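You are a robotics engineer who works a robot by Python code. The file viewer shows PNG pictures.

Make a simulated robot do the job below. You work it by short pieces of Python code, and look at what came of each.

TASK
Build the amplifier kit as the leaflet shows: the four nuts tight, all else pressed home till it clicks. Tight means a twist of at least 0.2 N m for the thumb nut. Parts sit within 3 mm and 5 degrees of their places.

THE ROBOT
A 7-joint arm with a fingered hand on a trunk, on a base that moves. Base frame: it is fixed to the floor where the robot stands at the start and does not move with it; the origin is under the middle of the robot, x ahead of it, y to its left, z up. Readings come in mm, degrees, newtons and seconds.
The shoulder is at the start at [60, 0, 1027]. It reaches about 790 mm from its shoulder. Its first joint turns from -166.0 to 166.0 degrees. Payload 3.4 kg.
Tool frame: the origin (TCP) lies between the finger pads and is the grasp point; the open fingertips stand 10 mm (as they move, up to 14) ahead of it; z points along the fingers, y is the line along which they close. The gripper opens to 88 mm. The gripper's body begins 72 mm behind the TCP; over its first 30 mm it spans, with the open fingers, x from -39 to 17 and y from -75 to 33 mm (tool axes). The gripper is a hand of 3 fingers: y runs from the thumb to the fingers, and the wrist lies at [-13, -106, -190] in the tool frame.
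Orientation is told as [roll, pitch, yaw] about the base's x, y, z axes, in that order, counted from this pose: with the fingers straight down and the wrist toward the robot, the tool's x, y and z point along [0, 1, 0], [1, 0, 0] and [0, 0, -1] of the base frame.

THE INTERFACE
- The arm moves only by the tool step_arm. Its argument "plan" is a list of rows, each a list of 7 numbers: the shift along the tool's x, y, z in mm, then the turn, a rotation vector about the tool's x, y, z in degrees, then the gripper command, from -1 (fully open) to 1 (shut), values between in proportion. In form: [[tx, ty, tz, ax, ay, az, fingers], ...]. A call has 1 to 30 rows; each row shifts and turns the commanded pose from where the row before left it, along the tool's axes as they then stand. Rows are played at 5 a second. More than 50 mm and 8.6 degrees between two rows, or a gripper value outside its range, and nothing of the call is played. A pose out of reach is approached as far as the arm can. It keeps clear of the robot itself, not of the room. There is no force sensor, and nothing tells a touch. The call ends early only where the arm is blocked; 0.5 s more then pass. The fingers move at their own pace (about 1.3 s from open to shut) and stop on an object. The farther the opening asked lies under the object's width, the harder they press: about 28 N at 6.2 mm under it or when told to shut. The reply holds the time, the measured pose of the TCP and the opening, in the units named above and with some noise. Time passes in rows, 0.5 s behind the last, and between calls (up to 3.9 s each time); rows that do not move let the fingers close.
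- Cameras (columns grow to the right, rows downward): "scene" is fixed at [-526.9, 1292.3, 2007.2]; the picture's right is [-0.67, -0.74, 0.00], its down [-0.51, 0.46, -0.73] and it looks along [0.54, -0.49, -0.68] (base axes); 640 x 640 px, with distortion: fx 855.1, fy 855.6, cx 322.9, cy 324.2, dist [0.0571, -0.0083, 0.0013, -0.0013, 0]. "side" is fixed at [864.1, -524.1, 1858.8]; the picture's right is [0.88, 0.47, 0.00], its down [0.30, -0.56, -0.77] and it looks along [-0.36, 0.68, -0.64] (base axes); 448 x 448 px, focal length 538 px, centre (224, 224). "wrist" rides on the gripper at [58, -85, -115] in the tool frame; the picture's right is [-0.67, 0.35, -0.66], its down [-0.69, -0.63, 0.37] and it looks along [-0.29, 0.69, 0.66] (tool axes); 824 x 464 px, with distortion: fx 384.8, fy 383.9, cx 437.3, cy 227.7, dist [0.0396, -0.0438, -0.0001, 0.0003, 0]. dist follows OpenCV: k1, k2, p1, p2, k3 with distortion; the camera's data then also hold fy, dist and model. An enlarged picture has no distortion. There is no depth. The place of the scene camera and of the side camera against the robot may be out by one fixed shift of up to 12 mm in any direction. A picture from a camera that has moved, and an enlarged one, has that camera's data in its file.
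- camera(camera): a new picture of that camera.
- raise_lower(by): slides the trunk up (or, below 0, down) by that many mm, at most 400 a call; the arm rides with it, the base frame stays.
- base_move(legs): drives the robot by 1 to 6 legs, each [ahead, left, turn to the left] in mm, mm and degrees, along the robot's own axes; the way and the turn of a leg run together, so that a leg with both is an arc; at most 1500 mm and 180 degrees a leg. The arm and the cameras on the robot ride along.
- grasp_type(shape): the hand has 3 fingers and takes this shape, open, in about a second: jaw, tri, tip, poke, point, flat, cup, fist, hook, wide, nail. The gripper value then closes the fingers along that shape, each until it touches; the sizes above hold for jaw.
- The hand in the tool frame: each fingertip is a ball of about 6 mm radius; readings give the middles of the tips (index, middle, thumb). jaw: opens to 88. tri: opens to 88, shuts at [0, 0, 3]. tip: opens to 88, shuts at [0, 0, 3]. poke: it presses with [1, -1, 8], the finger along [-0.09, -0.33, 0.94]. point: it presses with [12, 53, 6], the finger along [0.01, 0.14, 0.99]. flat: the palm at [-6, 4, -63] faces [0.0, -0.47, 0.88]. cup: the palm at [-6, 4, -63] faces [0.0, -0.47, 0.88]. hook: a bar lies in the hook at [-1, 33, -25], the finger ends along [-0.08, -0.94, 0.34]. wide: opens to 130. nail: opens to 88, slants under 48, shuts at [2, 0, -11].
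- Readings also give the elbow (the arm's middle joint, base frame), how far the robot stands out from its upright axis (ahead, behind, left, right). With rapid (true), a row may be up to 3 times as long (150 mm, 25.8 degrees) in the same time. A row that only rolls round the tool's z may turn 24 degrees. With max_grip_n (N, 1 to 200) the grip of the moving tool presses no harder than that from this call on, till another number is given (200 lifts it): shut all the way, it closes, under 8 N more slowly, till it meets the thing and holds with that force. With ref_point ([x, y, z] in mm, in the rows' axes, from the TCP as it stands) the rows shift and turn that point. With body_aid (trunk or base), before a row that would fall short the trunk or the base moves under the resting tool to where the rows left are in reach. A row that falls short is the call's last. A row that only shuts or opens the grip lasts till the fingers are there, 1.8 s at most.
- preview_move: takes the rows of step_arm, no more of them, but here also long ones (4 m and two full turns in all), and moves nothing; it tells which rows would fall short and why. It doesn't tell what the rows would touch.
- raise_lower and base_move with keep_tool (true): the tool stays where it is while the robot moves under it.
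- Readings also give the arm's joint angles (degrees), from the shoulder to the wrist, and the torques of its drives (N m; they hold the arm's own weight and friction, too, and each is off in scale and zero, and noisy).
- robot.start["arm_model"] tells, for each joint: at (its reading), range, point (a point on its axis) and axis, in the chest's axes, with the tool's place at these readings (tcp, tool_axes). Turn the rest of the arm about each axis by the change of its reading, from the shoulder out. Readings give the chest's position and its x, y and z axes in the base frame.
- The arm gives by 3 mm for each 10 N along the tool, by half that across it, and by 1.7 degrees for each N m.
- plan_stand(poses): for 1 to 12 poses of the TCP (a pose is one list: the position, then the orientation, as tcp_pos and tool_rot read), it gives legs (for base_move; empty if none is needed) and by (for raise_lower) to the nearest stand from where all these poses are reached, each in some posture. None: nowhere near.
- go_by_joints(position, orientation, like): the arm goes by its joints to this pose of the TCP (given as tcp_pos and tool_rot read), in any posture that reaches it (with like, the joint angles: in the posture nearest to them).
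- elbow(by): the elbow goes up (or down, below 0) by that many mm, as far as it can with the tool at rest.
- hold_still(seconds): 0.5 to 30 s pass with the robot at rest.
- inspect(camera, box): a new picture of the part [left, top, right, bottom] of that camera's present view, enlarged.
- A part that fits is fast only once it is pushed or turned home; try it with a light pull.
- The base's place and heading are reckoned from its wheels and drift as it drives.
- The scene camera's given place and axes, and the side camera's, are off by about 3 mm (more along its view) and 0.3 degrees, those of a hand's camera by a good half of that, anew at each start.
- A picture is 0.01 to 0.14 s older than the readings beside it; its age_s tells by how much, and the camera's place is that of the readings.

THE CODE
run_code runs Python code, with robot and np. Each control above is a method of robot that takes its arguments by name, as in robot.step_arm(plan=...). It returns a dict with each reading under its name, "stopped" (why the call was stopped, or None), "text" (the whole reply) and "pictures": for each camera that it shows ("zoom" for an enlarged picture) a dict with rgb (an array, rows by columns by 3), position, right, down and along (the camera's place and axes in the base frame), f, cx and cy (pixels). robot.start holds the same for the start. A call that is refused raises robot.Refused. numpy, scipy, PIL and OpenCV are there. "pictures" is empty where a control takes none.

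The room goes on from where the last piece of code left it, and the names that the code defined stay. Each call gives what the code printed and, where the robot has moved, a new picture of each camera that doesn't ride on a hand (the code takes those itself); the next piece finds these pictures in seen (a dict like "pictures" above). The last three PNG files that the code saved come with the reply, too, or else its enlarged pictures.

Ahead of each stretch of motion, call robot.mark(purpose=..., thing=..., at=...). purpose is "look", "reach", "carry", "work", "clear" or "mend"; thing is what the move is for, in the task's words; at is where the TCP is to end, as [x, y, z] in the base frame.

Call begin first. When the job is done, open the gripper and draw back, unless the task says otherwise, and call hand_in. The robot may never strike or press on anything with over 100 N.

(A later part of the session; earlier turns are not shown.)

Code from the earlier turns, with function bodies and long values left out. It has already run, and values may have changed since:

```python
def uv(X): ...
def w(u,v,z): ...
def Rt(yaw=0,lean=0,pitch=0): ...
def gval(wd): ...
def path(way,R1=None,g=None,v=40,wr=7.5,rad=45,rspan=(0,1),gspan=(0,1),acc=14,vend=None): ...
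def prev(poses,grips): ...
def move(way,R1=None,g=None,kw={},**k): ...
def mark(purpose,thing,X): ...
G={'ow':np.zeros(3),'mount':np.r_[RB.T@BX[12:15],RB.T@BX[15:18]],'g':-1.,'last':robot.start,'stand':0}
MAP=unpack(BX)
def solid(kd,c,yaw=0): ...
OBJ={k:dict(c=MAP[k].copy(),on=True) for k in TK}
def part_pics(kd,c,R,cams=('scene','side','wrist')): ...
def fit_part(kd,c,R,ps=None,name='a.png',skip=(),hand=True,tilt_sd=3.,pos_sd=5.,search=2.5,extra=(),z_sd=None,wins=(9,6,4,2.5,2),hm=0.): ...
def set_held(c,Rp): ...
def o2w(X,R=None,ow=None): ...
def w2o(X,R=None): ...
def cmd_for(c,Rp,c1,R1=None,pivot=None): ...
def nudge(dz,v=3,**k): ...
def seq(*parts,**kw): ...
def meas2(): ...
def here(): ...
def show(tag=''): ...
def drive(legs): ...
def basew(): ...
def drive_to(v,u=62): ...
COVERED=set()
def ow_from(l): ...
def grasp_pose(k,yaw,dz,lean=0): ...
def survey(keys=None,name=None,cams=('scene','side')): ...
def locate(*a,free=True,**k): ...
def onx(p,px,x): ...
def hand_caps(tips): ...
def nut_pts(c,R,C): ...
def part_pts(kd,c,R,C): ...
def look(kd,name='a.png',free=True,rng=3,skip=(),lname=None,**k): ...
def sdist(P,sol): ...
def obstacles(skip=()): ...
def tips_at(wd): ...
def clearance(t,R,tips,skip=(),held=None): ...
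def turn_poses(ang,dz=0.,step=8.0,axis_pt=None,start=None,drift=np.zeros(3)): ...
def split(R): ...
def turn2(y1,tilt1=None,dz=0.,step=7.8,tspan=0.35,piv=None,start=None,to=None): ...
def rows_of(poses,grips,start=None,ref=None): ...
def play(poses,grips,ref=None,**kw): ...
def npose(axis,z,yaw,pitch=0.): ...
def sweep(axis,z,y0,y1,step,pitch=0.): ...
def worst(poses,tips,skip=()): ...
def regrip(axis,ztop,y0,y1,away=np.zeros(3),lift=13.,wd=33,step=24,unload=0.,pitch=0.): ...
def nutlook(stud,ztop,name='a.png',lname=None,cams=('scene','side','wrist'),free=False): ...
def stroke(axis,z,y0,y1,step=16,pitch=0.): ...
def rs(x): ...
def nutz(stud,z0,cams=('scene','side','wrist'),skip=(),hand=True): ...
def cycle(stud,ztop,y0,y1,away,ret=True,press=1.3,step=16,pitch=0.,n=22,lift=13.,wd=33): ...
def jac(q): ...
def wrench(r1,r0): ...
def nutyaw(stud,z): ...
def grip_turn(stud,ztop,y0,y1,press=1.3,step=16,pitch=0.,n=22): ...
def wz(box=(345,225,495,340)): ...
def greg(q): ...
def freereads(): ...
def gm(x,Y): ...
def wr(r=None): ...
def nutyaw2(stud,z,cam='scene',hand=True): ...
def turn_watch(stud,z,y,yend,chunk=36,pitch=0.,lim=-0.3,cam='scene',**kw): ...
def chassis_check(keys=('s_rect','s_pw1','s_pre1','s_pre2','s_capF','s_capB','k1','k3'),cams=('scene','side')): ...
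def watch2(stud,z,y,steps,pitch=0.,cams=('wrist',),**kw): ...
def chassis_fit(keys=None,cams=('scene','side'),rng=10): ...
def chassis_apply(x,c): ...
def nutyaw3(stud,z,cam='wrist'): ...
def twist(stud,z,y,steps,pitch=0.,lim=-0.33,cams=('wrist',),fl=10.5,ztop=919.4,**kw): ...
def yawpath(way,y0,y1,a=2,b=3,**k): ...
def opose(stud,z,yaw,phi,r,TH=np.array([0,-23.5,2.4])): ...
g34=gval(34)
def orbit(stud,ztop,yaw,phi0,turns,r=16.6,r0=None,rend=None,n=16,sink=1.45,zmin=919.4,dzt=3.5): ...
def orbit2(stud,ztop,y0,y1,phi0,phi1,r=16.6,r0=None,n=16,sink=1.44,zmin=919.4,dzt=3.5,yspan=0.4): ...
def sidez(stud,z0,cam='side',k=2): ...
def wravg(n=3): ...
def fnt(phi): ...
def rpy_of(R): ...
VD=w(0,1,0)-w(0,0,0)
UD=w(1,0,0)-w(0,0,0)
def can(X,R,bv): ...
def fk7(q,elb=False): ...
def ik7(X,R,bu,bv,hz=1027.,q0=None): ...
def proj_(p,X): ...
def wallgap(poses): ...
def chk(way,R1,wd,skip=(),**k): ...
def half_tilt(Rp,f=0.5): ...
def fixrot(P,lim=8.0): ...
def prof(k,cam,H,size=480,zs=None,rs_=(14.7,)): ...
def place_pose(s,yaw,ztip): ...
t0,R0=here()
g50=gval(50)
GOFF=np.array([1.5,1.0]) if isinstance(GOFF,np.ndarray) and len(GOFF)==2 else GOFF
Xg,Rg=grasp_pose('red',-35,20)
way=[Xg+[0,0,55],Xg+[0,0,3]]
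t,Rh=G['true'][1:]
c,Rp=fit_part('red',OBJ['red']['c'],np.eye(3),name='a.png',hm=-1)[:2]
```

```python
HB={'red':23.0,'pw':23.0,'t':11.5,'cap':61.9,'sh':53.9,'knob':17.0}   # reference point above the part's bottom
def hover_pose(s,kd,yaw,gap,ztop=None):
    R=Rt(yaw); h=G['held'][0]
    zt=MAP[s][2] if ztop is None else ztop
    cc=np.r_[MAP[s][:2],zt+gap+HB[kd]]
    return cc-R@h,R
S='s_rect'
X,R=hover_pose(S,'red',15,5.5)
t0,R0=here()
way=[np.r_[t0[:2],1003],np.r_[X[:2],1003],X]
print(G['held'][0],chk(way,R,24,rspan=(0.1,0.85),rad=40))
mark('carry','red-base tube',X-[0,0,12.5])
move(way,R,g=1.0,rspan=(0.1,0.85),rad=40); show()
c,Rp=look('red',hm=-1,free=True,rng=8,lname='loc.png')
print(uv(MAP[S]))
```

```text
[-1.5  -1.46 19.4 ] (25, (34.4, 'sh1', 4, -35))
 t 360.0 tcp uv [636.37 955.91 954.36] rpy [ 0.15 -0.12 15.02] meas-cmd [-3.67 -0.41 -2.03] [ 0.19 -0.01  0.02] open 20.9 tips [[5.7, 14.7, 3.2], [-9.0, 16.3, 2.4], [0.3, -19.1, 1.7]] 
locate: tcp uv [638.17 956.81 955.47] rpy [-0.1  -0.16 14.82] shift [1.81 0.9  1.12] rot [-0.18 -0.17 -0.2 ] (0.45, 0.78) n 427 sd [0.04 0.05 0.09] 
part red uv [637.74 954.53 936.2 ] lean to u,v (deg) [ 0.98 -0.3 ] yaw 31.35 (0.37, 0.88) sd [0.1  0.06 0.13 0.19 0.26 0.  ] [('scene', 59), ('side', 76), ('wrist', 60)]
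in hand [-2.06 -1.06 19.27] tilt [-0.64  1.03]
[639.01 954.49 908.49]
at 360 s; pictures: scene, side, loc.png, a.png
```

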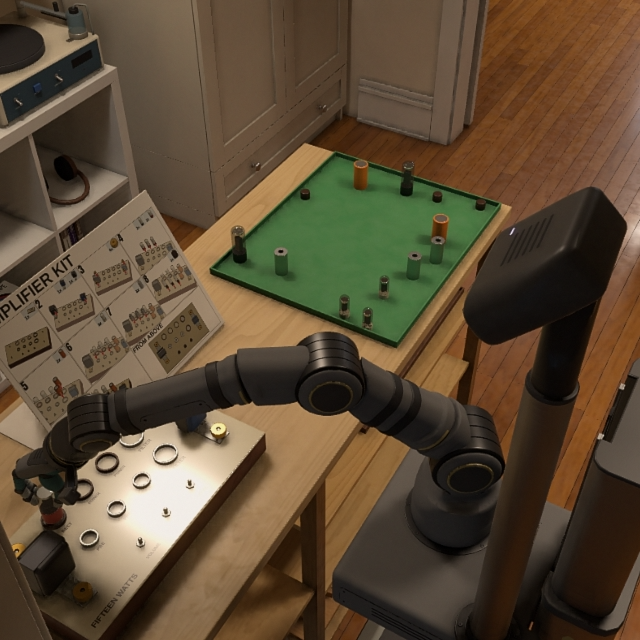

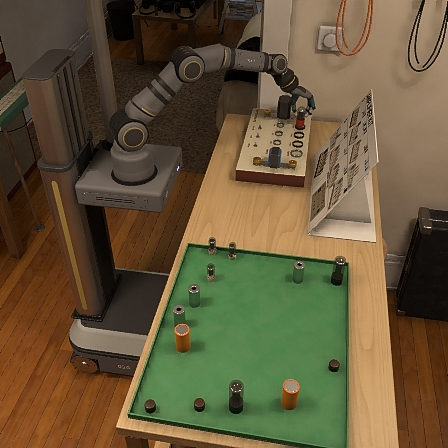

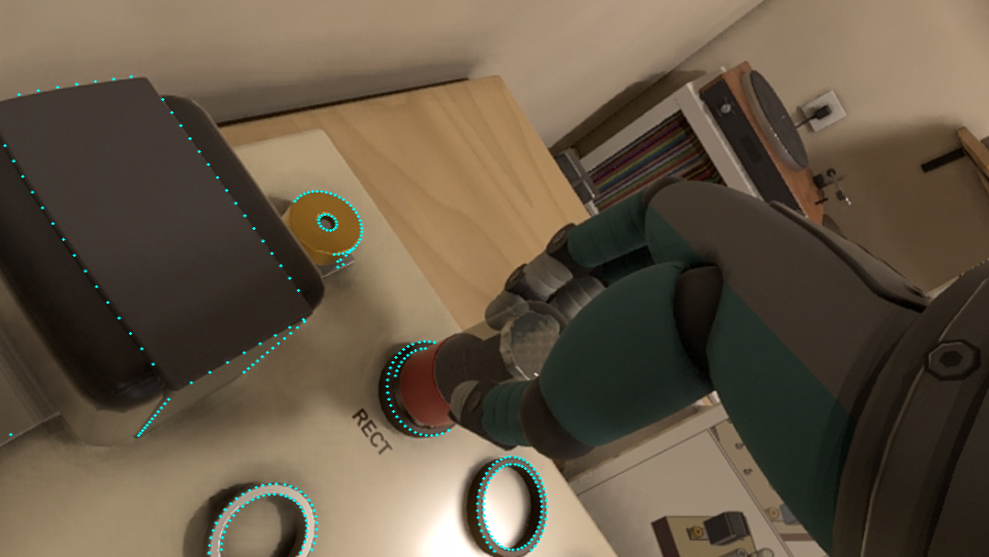

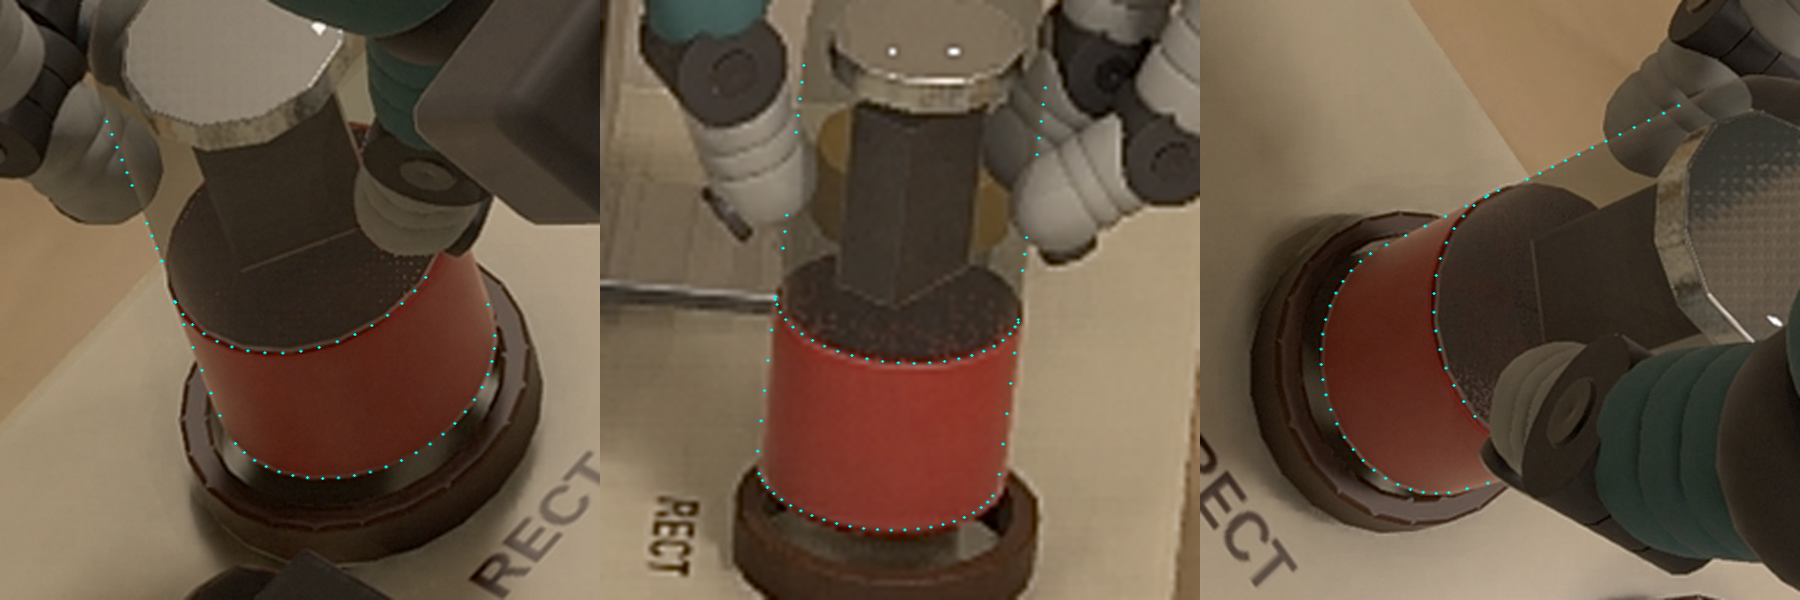

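```python
W0=wr()*np.array([1,1,1,0,0,0]); print(W0)
def enter(S,kd,c,Rp,depth,ztop=None,v=4,ft=1.0):
    zt=MAP[S][2] if ztop is None else ztop
    zb=c[2]-HB[kd]
    z1=max(min(zb-1.0,zt+2.5),zt+1.5)
    X1,R1=cmd_for(c,half_tilt(Rp,ft) if ft<1 else Rp,np.r_[MAP[S][:2],z1+HB[kd]])
    X2=X1-[0,0,z1-(zt-depth)]
    move([X1,X2],R1,v=v,rad=0.8,rspan=(0,0.25))
enter(S,'red',c,Rp,6.0)
print(wr()-W0)
c,Rp=look('red',hm=-1,free=False); print('bottom',c[2]-23)
```

```text
[-0.19 -0.09  0.77  0.    0.    0.  ]
[ 1.91  0.63 -1.18 -0.01  0.   -0.03]
locate: tcp uv [640.48 956.2  946.61] rpy [-0.48 -0.5  14.79] shift [ 0.75 -1.41 -1.01] rot [-0.15  0.12 -0.25] (0.45, 0.75) n 416 sd [0.03 0.04 0.05] ('true-cmd', array([ 1.36, -0.67,  1.85]))
part red uv [639.52 954.58 927.37] lean to u,v (deg) [ 1.25 -0.89] yaw 31.33 (0.47, 0.74) sd [0.12 0.06 0.16 0.18 0.3  0.  ] [('scene', 61), ('side', 74), ('wrist', 59)]
in hand [-1.17 -1.51 19.24] tilt [-1.66  1.49]
bottom 904.3691534157023
at 361 s; pictures: scene, side, a.png
```

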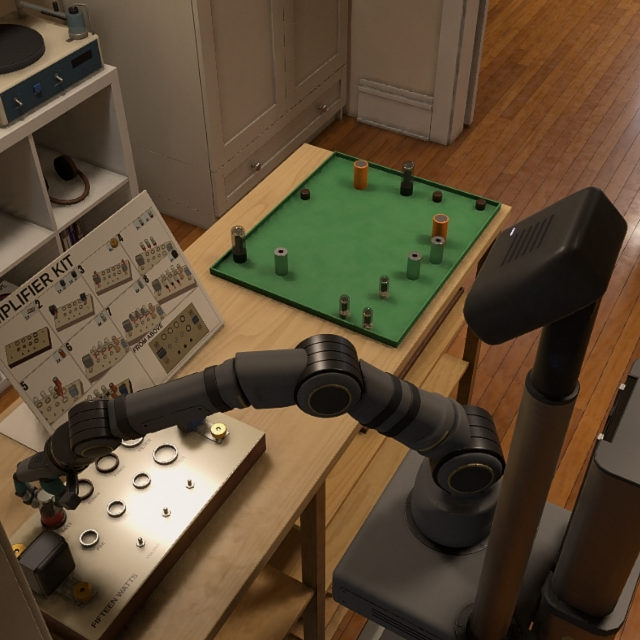

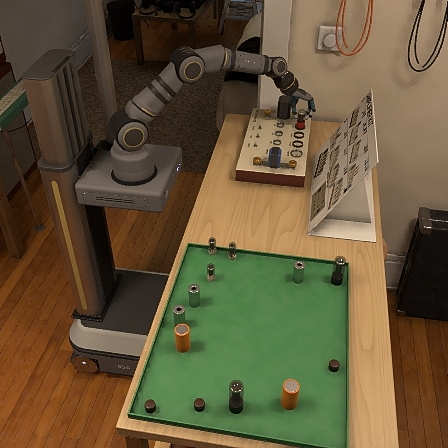

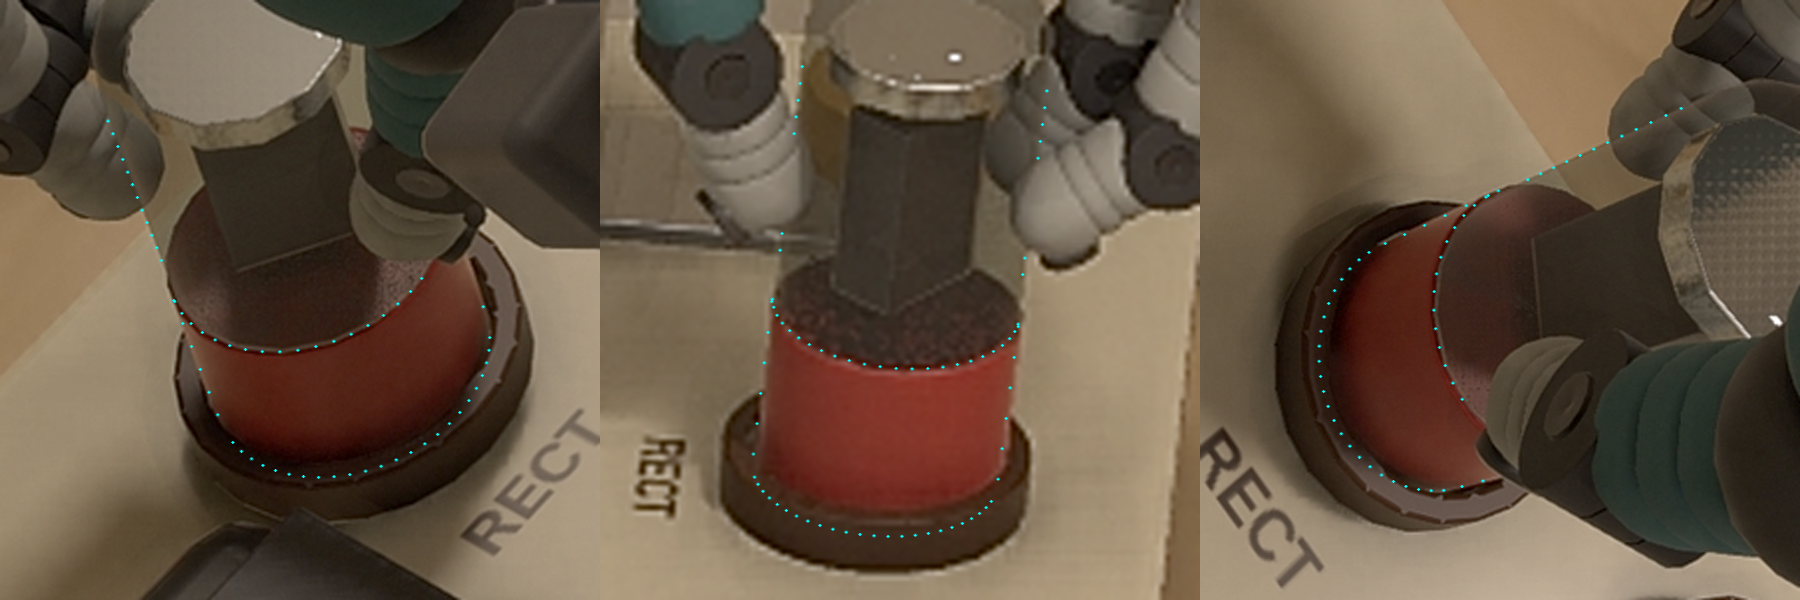

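```python
mark('work','red-base tube',np.r_[MAP[S][:2],943.0])
def depth(kd,c,Rp,name=None,cams=('scene','side','wrist')):
    import io,contextlib
    with contextlib.redirect_stdout(io.StringIO()):
        locate(2,extra=[solid(kd,c)],free=False)
        c,Rp=fit_part(kd,c,Rp,name=name or 'a.png',hm=-1,search=3.0)[:2]
    t,Rh=G['true'][1:]
    print('bottom %.2f'%(c[2]-HB[kd]),'uv',np.round(uv(c)[:2],1),'in hand',np.round(Rh.T@(c-t),1),'cmd-true z %.1f'%(here()[0][2]-t[2]),'F',np.round(wr()-W0,1),'open',G['last']['gripper_width'])
    return c,Rp
nudge(-4.5,v=2); c,Rp=depth('red',c-[0,0,1],Rp)
```

```text
bottom 903.15 uv [639.1 954.9] in hand [-1.3 -1.5 18.7] cmd-true z 0.0 F [ 4.5 -0.2 -5.3  0.   0.   0. ] open 20.5
at 362 s; pictures: scene, side, loc.png, a.png
```

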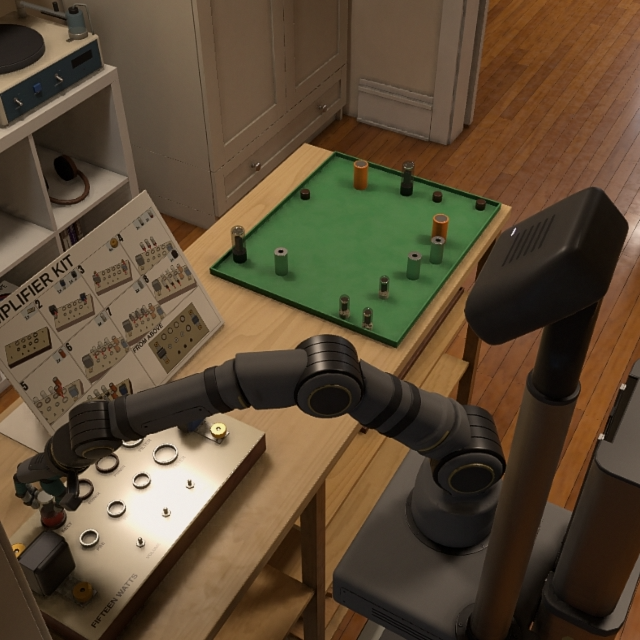

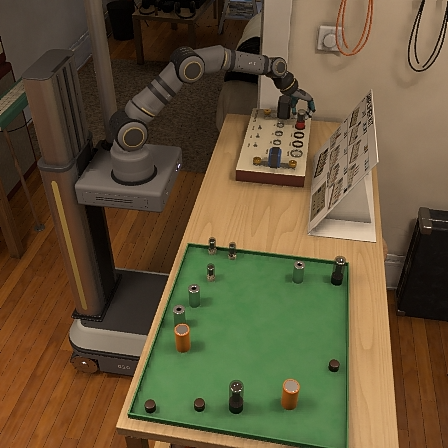

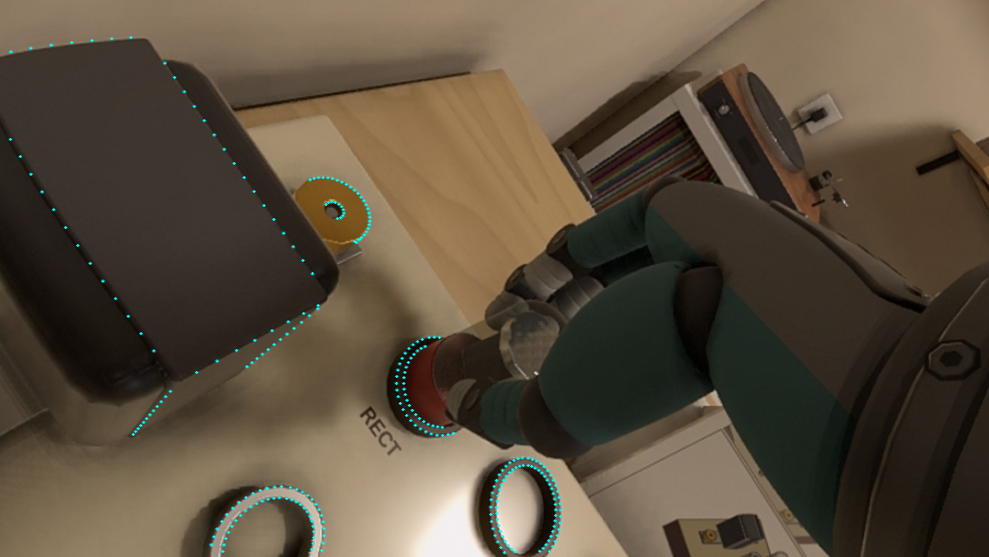

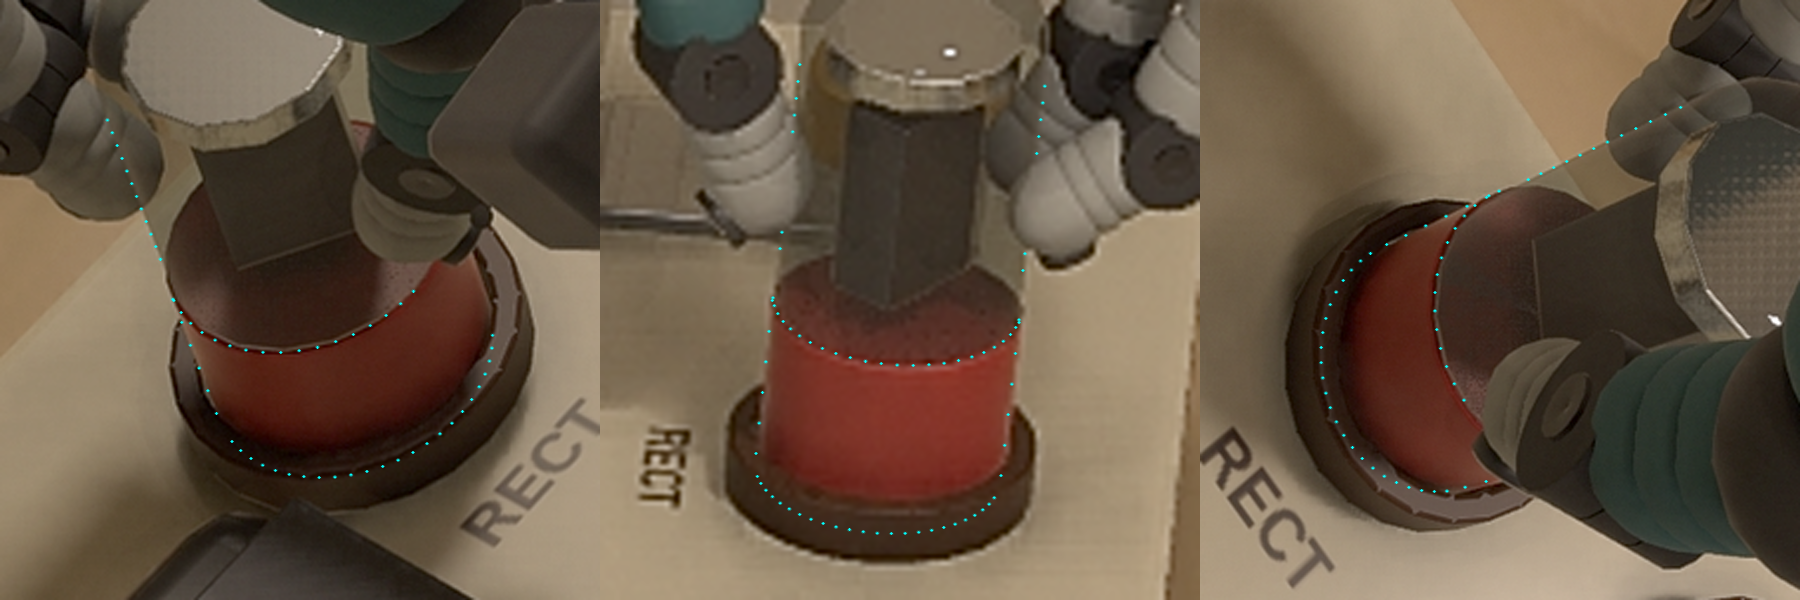

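```python
def cmdw(): return o2w(*G['cmd'])
def push(dz,du=0,dv=0,v=2,**k):
    X,R=cmdw(); X1=X+UD*du+VD*dv+[0,0,dz]
    n=max(2,int(np.ceil(abs(dz)/v)))
    P=[w2o(X+(X1-X)*(i+1)/n,R) for i in range(n)]
    return play(P,[G['g']]*n,**k)
def depth(kd,c,Rp,name='a.png',skip=()):
    import io,contextlib
    with contextlib.redirect_stdout(io.StringIO()):
        locate(2,extra=[solid(kd,c)],free=False,name=None)
        c,Rp=fit_part(kd,c,Rp,name=name,hm=-1,search=3.0)[:2]
    t,Rh=G['true'][1:]
    zl=uv(Rp[:,2]+w(0,0,0))
    print('bottom %.2f'%(c[2]-HB[kd]),'uv',np.round(uv(c)[:2],1),'lean',np.round(np.degrees(zl[:2]),1),'in hand',np.round(Rh.T@(c-t),1),'cmd-true',np.round(uv(cmdw()[0])-uv(t),1),'F',np.round((wr()-W0)[:3],1),'open',G['last']['gripper_width'])
    return c,Rp
push(-5,du=-1.5); c,Rp=depth('red',c-[0,0,1],Rp)
```

```text
bottom 902.90 uv [638.9 954.9] lean [ 0.1 -0.6] in hand [-1.4 -1.3 18. ] cmd-true [-1.8  0.3 -8.6] F [ -0.7  -1.  -11.4] open 20.6
at 363 s; pictures: scene, side, a.png
```

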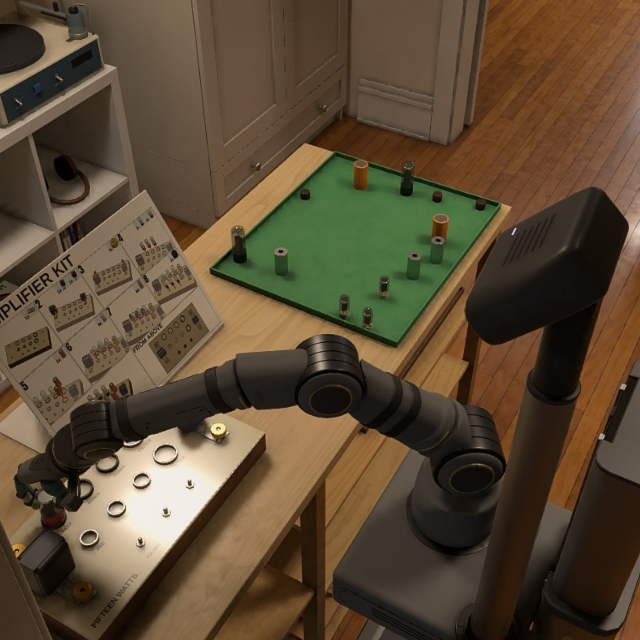

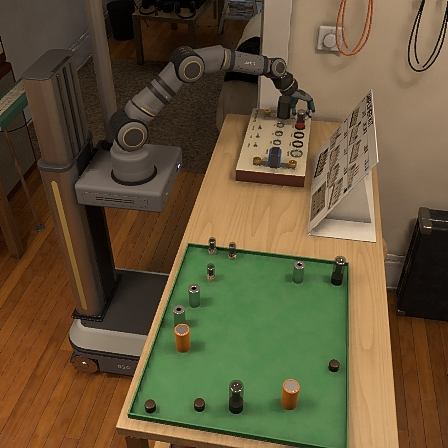

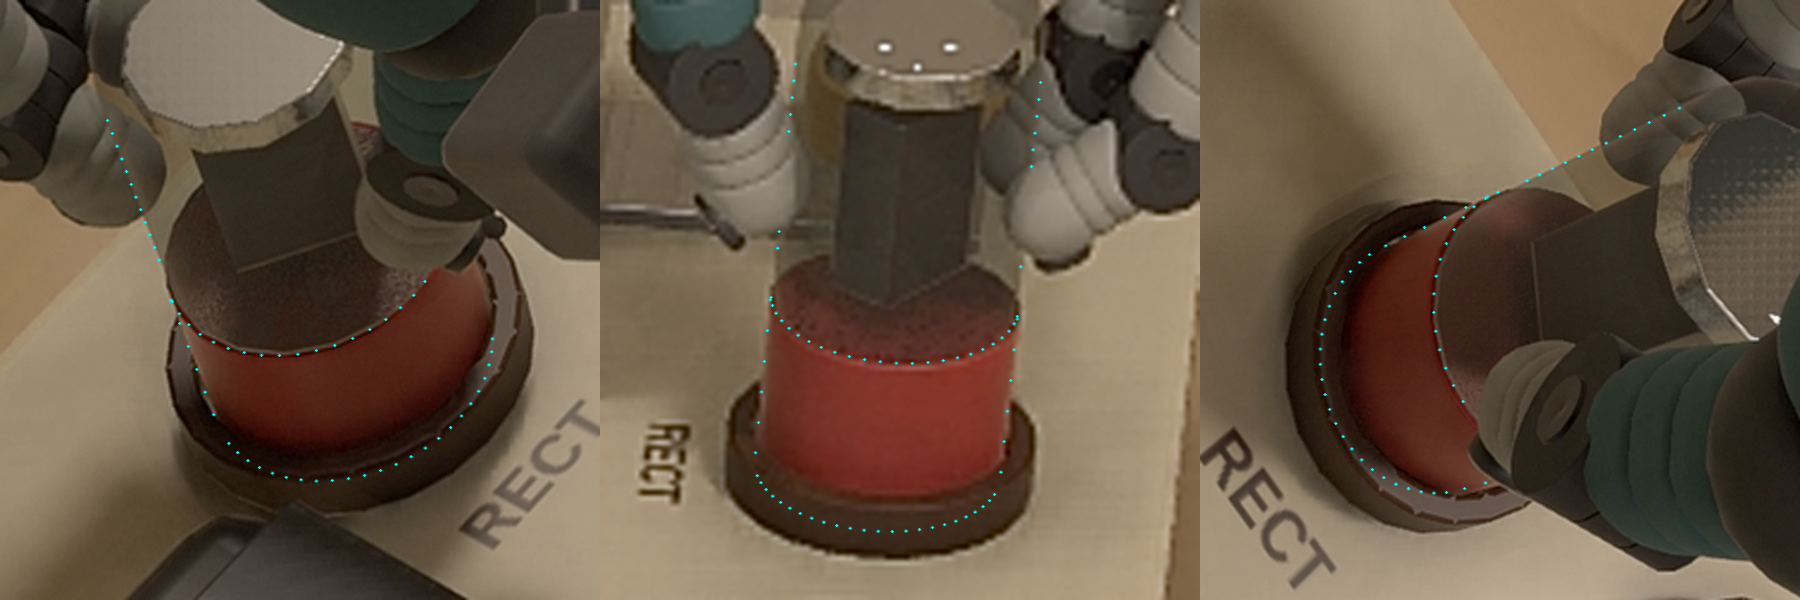

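```python
push(-6,du=-0.8); c,Rp=depth('red',c-[0,0,0.7],Rp)
```

```text
bottom 902.92 uv [638.9 954.9] lean [-0.2 -0.3] in hand [-1.7 -1.1 16.9] cmd-true [ -2.3   0.1 -13.5] F [ -2.   -2.7 -18. ] open 21.0
at 364 s; pictures: scene, side, a.png
```

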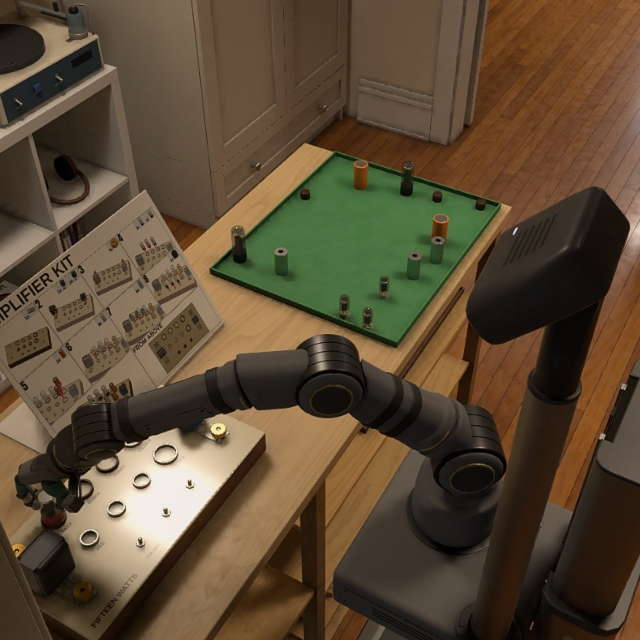

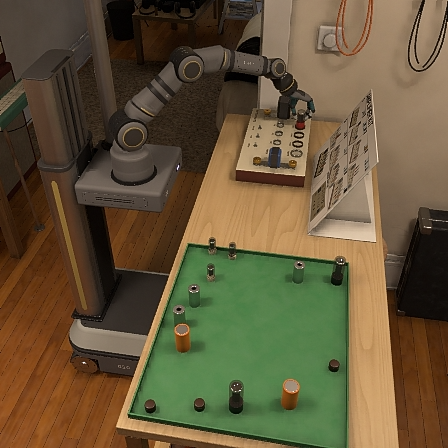

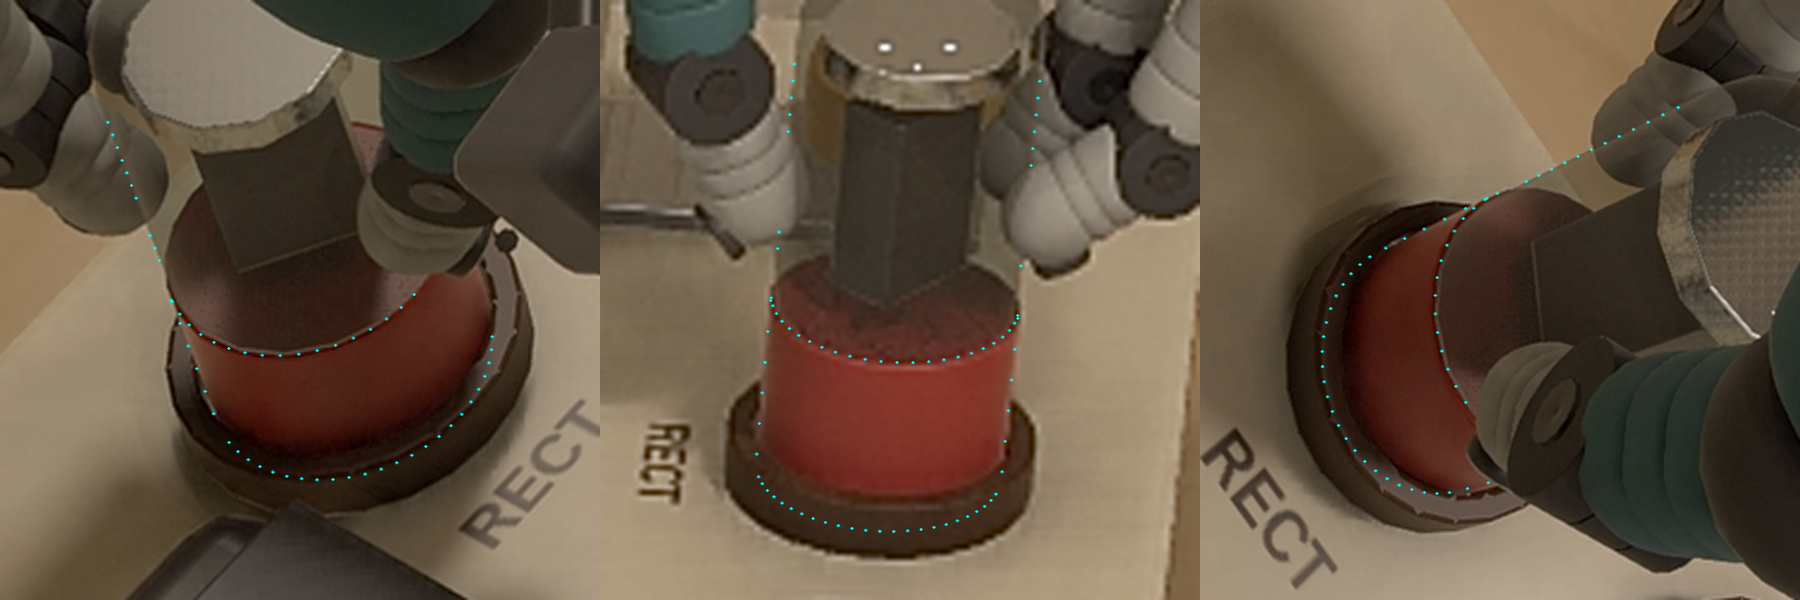

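```python
push(20.0,du=2.0,v=5); c,Rp=depth('red',c,Rp)
```

```text
bottom 902.83 uv [639.  954.8] lean [-0.2 -0.2] in hand [-1.8 -1.6 19.3] cmd-true [-1.1 -0.2  4.1] F [ 3.7 -0.4  6.6] open 19.3
at 365 s; pictures: scene, side, a.png
```

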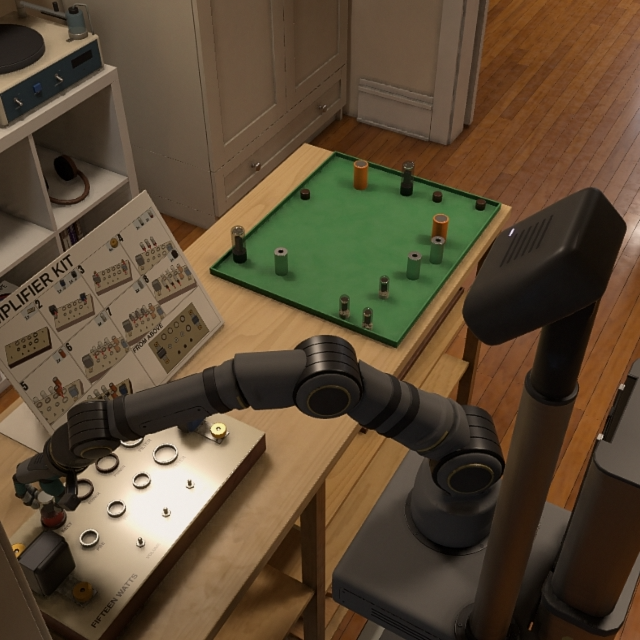

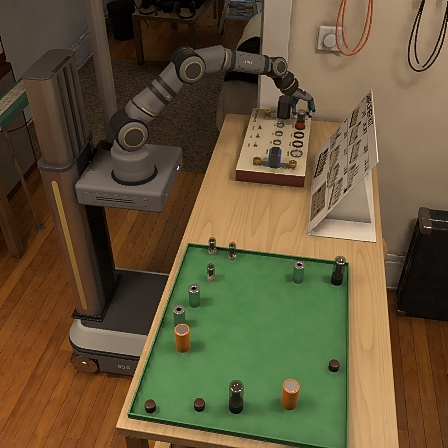

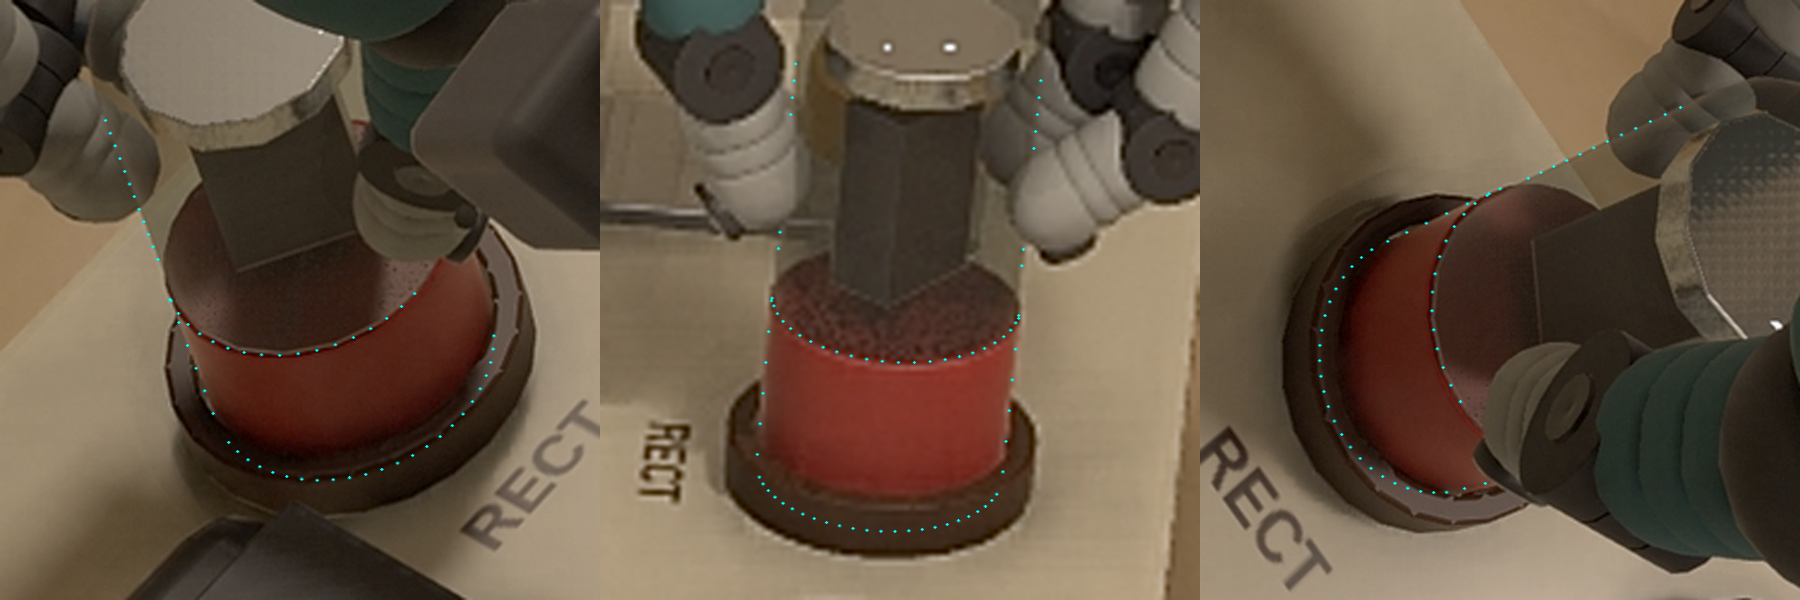

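```python
def placed(key,kd,S,c):
    OBJ[key]['c']=np.array(c); OBJ[key]['on']=True; OBJ[key]['fixed']=True; OBJ[key]['zmin']=MAP[S][2]+0.3
    COVERED.add(S)
placed('red','red',S,c)
print(OBJ['red'])
for bv in (250,280,310):
    print(bv,[(z,ik7(*grasp_pose('pwB',-8,z),62,bv)) for z in (26,70,100)])
print(ik7(w(740,249,1005),Rt(-8),62,280))
print(clearance(*grasp_pose('pwB',-8,26),tips_at(50),skip=('pwB',)))
for bv in (560,600,640): print(bv,[(y,ik7(*place_pose('s_pw1',y,947),62,bv)[0][3],ik7(*place_pose('s_pw1',y,1020),62,bv)[0][3],clearance(*place_pose('s_pw1',y,947),tips_at(40))) for y in (0,15)])
```

```text
{'c': array([ 301.75, 1108.58,  925.83]), 'on': True, 'fixed': True, 'zmin': np.float64(908.7928406390556)}
250 [(26, (array([-0., 58., -0., 46., -8., 40., 13.]), np.float64(0.0))), (70, (array([-0., 56., -0., 40., -7., 47., 11.]), np.float64(0.0))), (100, (array([-0., 57., -0., 33., -6., 53., 10.]), np.float64(0.0)))]
280 [(26, (array([ 3., 58., -0., 45., -5., 40.,  8.]), np.float64(0.0))), (70, (array([ 3., 57., -0., 40., -4., 47.,  7.]), np.float64(0.0))), (100, (array([ 3., 58., -0., 33., -4., 53.,  6.]), np.float64(0.0)))]
310 [(26, (array([ 6., 59., -0., 44., -2., 40.,  3.]), np.float64(0.0))), (70, (array([ 6., 58., -0., 38., -2., 47.,  3.]), np.float64(0.0))), (100, (array([ 6., 59., -0., 30., -2., 54.,  3.]), np.float64(0.0)))]
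(array([ 3., 42., -0., 55., -4., 46.,  7.]), np.float64(0.0))
(46.4, 'sh1', 10)
560 [(0, np.float64(57.0), np.float64(44.0), (38.3, 'red', 3)), (15, np.float64(63.0), np.float64(51.0), (31.1, 'red', 3))]
600 [(0, np.float64(68.0), np.float64(58.0), (38.3, 'red', 3)), (15, np.float64(72.0), np.float64(63.0), (31.1, 'red', 3))]
640 [(0, np.float64(77.0), np.float64(68.0), (38.3, 'red', 3)), (15, np.float64(80.0), np.float64(71.0), (31.1, 'red', 3))]
at 365 s; pictures: none, as the robot has not moved
```

```python
def leave(thing,key,wd_open,ztop,to,yaw,wd_next,unload=(0,0,0),rad=25):
    """open, rise off the part, swing on to the point 'to'"""
    t0,R0=here(); Xc,Rc=cmdw()
    up=np.r_[t0[:2],ztop+14+rad]
    way=[up,to]
    print('way',chk(way,Rt(yaw),wd_open,skip=(key,),rspan=(0.25,1),rad=rad))
    mark('clear',thing,up)
    go=gval(wd_open)
    P0=[w2o(t0+np.array(unload),Rc)]*2
    play(P0,[G['g'],go]) if False else None
    Ps,Gs=[w2o(t0,Rc),w2o(t0,Rc)],[G['g'],go]
    save=G['cmd'],G['g']; G['cmd']=Ps[-1]; G['g']=go
    P,Gp=path(way,Rt(yaw),gval(wd_next),rspan=(0.25,1),gspan=(0.35,0.7),rad=rad)
    G['cmd'],G['g']=save
    print(prev((Ps+P)[:30],(Gs+list(Gp))[:30]))
    return play(Ps+P,Gs+list(Gp))
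leave('red-base tube','red',42,974,w(690,571,1015),-5,50); show()
Xg,Rg=grasp_pose('pwB',-5,27)
mark('reach','black-base tube',Xg)
drive_to(300)
locate(14,name='loc.png')
print(basew())
survey(['pwB','sh1','red'],name='a.png')
```

```text
way (14, (42.2, 'black', 10, 15))
every row is in reach
fingertips at the last pose, as now bent (base frame): [[494.0, 776.0, 1011.0], [497.0, 761.0, 1011.0], [462.0, 763.0, 1011.0]]
 t 370.7 tcp uv [ 691.94  571.05 1017.73] rpy [ 0.02 -0.19 -4.81] meas-cmd [1.94 0.06 2.73] [ 0.07 -0.18  0.19] open 48.8 tips [[5.2, 31.0, 3.1], [-9.6, 30.9, 3.3], [-0.1, -31.9, 1.5]] 
locate: tcp uv [ 692.61  242.93 1016.38] rpy [ 0.03 -0.05 -4.5 ] shift [-1.78  2.45 -0.73] rot [-0.02  0.02 -0.1 ] (0.29, 0.95) n 379 sd [0.19 0.12 0.29] 
[ 65.16 294.08   0.07]
[('sh1', [0.99, 0.98]), ('pwB', [0.98, 0.98]), ('red', [0.83, 0.68])]
at 373 s; pictures: scene, side, loc.png, a.png
```

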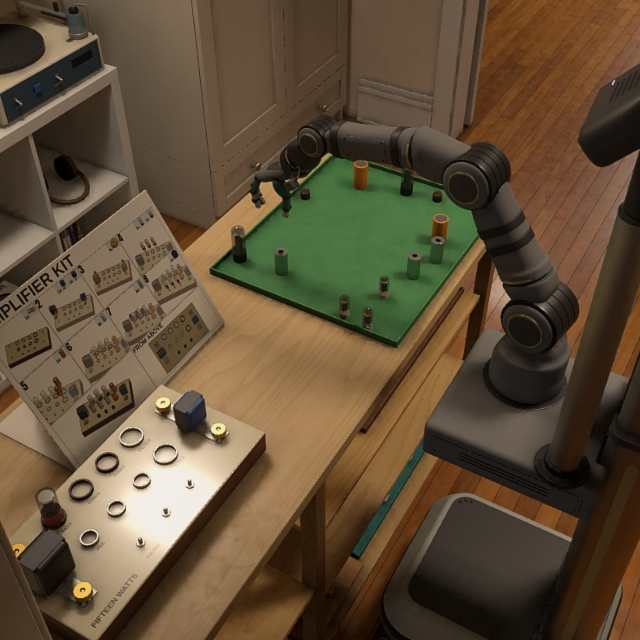

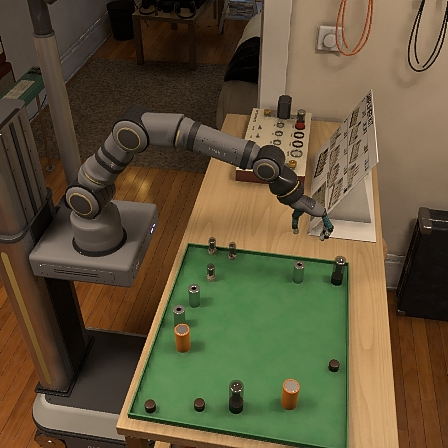

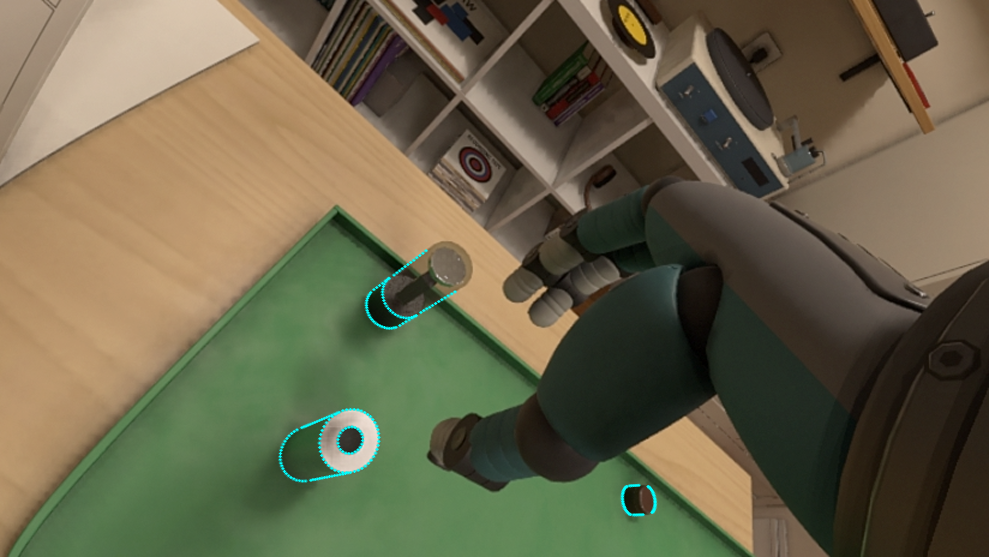

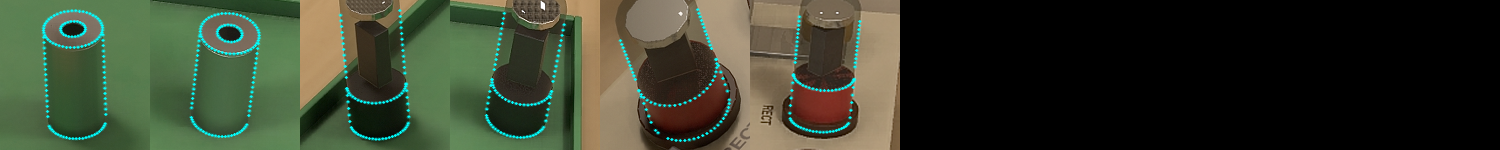

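```python
def approach(key,Xg,Rg,wd,above,rad=25,stop=3):
    way=[Xg+[0,0,above],Xg+[0,0,stop]]
    print('way',chk(way,Rg,wd,rad=rad))
    move(way,Rg,rad=rad)
    locate(4,name='loc.png')
    t,Rh=G['true'][1:]; print('in hand',Rh.T@(OBJ[key]['c']-t))
approach('pwB',Xg,Rg,50,75)
```

```text
way (7, (9.0, 'pwB', 9, -5))
locate: tcp uv [778.73 249.21 906.66] rpy [-0.15  0.18 -5.13] shift [ 1.84  0.18 -3.02] rot [-0.  0.  0.] (0.23, 0.97) n 119 sd [0.35 0.11 0.67] 
in hand [-0.34 -1.76 26.46]
at 375 s; pictures: scene, side, loc.png
```

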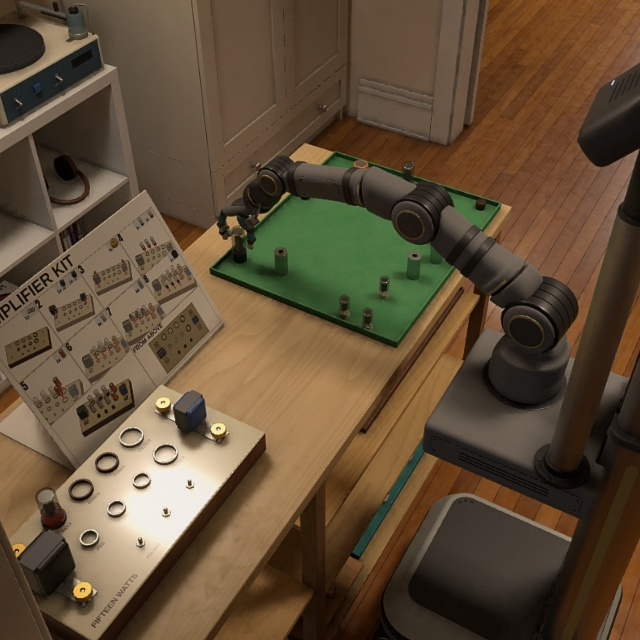

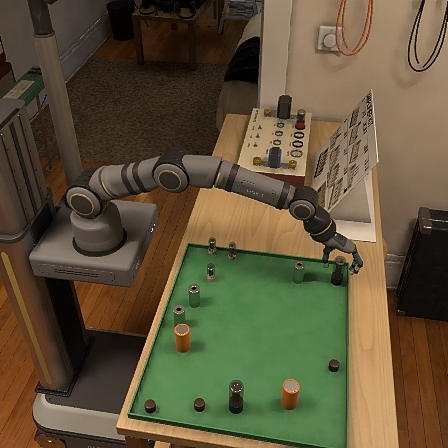

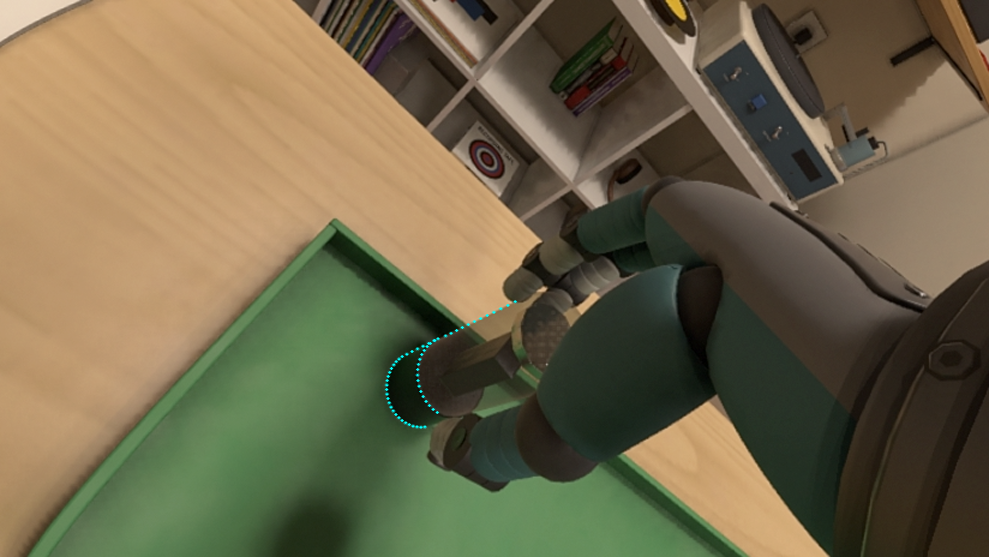

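```python
def take(key,kd,Xg,Rg,wd_pre,n,wrange,refit=True):
    seq(dict(way=[Xg],R1=Rg,g=gval(wd_pre),v=6),('g',1.0),max_grip_n=n); show()
    assert wrange[0]<G['last']['gripper_width']<wrange[1]
    OBJ[key]['on']=False
    t,Rh=here()
    c,Rp=fit_part(kd,OBJ[key]['c'],np.eye(3),ps=part_pics(kd,OBJ[key]['c'],np.eye(3),('scene','side')),name='b.png',hm=-1)[:2]
    set_held(c,Rp); print('held',G['held'][0],wr())
    return c,Rp
c,Rp=take('pwB','pw',Xg,Rg,37,15,(18,28))
assert np.linalg.norm(c-OBJ['pwB']['c'])<3
S='s_pw1'
X,R=hover_pose(S,'pw',5,5.5)
t0,R0=here()
way=[np.r_[t0[:2],985],w(670,330,1015),np.r_[(X-VD*276)[:2],1015]]
print(chk(way,R,24,rspan=(0.1,0.85),rad=40))
mark('carry','black-base tube',X-[0,0,11])
move(way,R,g=1.0,rspan=(0.1,0.85),rad=40); show()
drive_to(570)
c,Rp=look('pw',hm=-1,free=True,rng=12,lname='loc.png')
print(uv(MAP[S]),basew())
```

```text
t 376.5 tcp uv [779.35 250.57 906.67] rpy [-0.15  0.17 -5.08] meas-cmd [ 1.36  0.2  -0.53] [-0.18  0.13 -0.08] open 22.1 tips [[6.1, 14.9, 2.5], [-8.8, 15.5, 2.8], [-0.1, -18.4, 2.1]] 
part pw uv [776.14 248.99 880.35] lean to u,v (deg) [ 0.22 -0.41] yaw -18.57 (0.23, 0.95) sd [0.1  0.11 0.09 0.3  0.25 0.  ] [('scene', 73), ('side', 76)]
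held [-1.79 -2.98 26.34] [ 0.55  0.02 -0.04  0.    0.   -0.01]
(16, (56.2, 'sh1', 10, -5))
 t 380.8 tcp uv [ 641.25  620.08 1016.13] rpy [ 0.12 -0.36  4.98] meas-cmd [ 0.01 -0.46  1.13] [ 0.26 -0.27 -0.01] open 21.5 tips [[6.1, 14.9, 2.5], [-9.4, 16.5, 2.5], [-0.1, -18.4, 2.1]] 
locate: tcp uv [ 639.14  897.88 1018.77] rpy [ 0.01 -0.65  4.92] shift [-1.69  2.72  2.84] rot [-0.06 -0.3  -0.03] (0.45, 0.77) n 743 sd [0.1  0.11 0.08] 
part pw uv [638.54 895.24 989.63] lean to u,v (deg) [ 0.01 -0.63] yaw -8.56 (0.4, 0.9) sd [0.11 0.07 0.11 0.15 0.25 0.  ] [('scene', 69), ('side', 78), ('wrist', 67)]
in hand [-2.59 -1.15 29.13] tilt [-0.62  0.6 ]
[638.43 894.49 908.49] [ 65.25 575.18   0.01]
at 383 s; pictures: scene, side, b.png, loc.png, a.png
```

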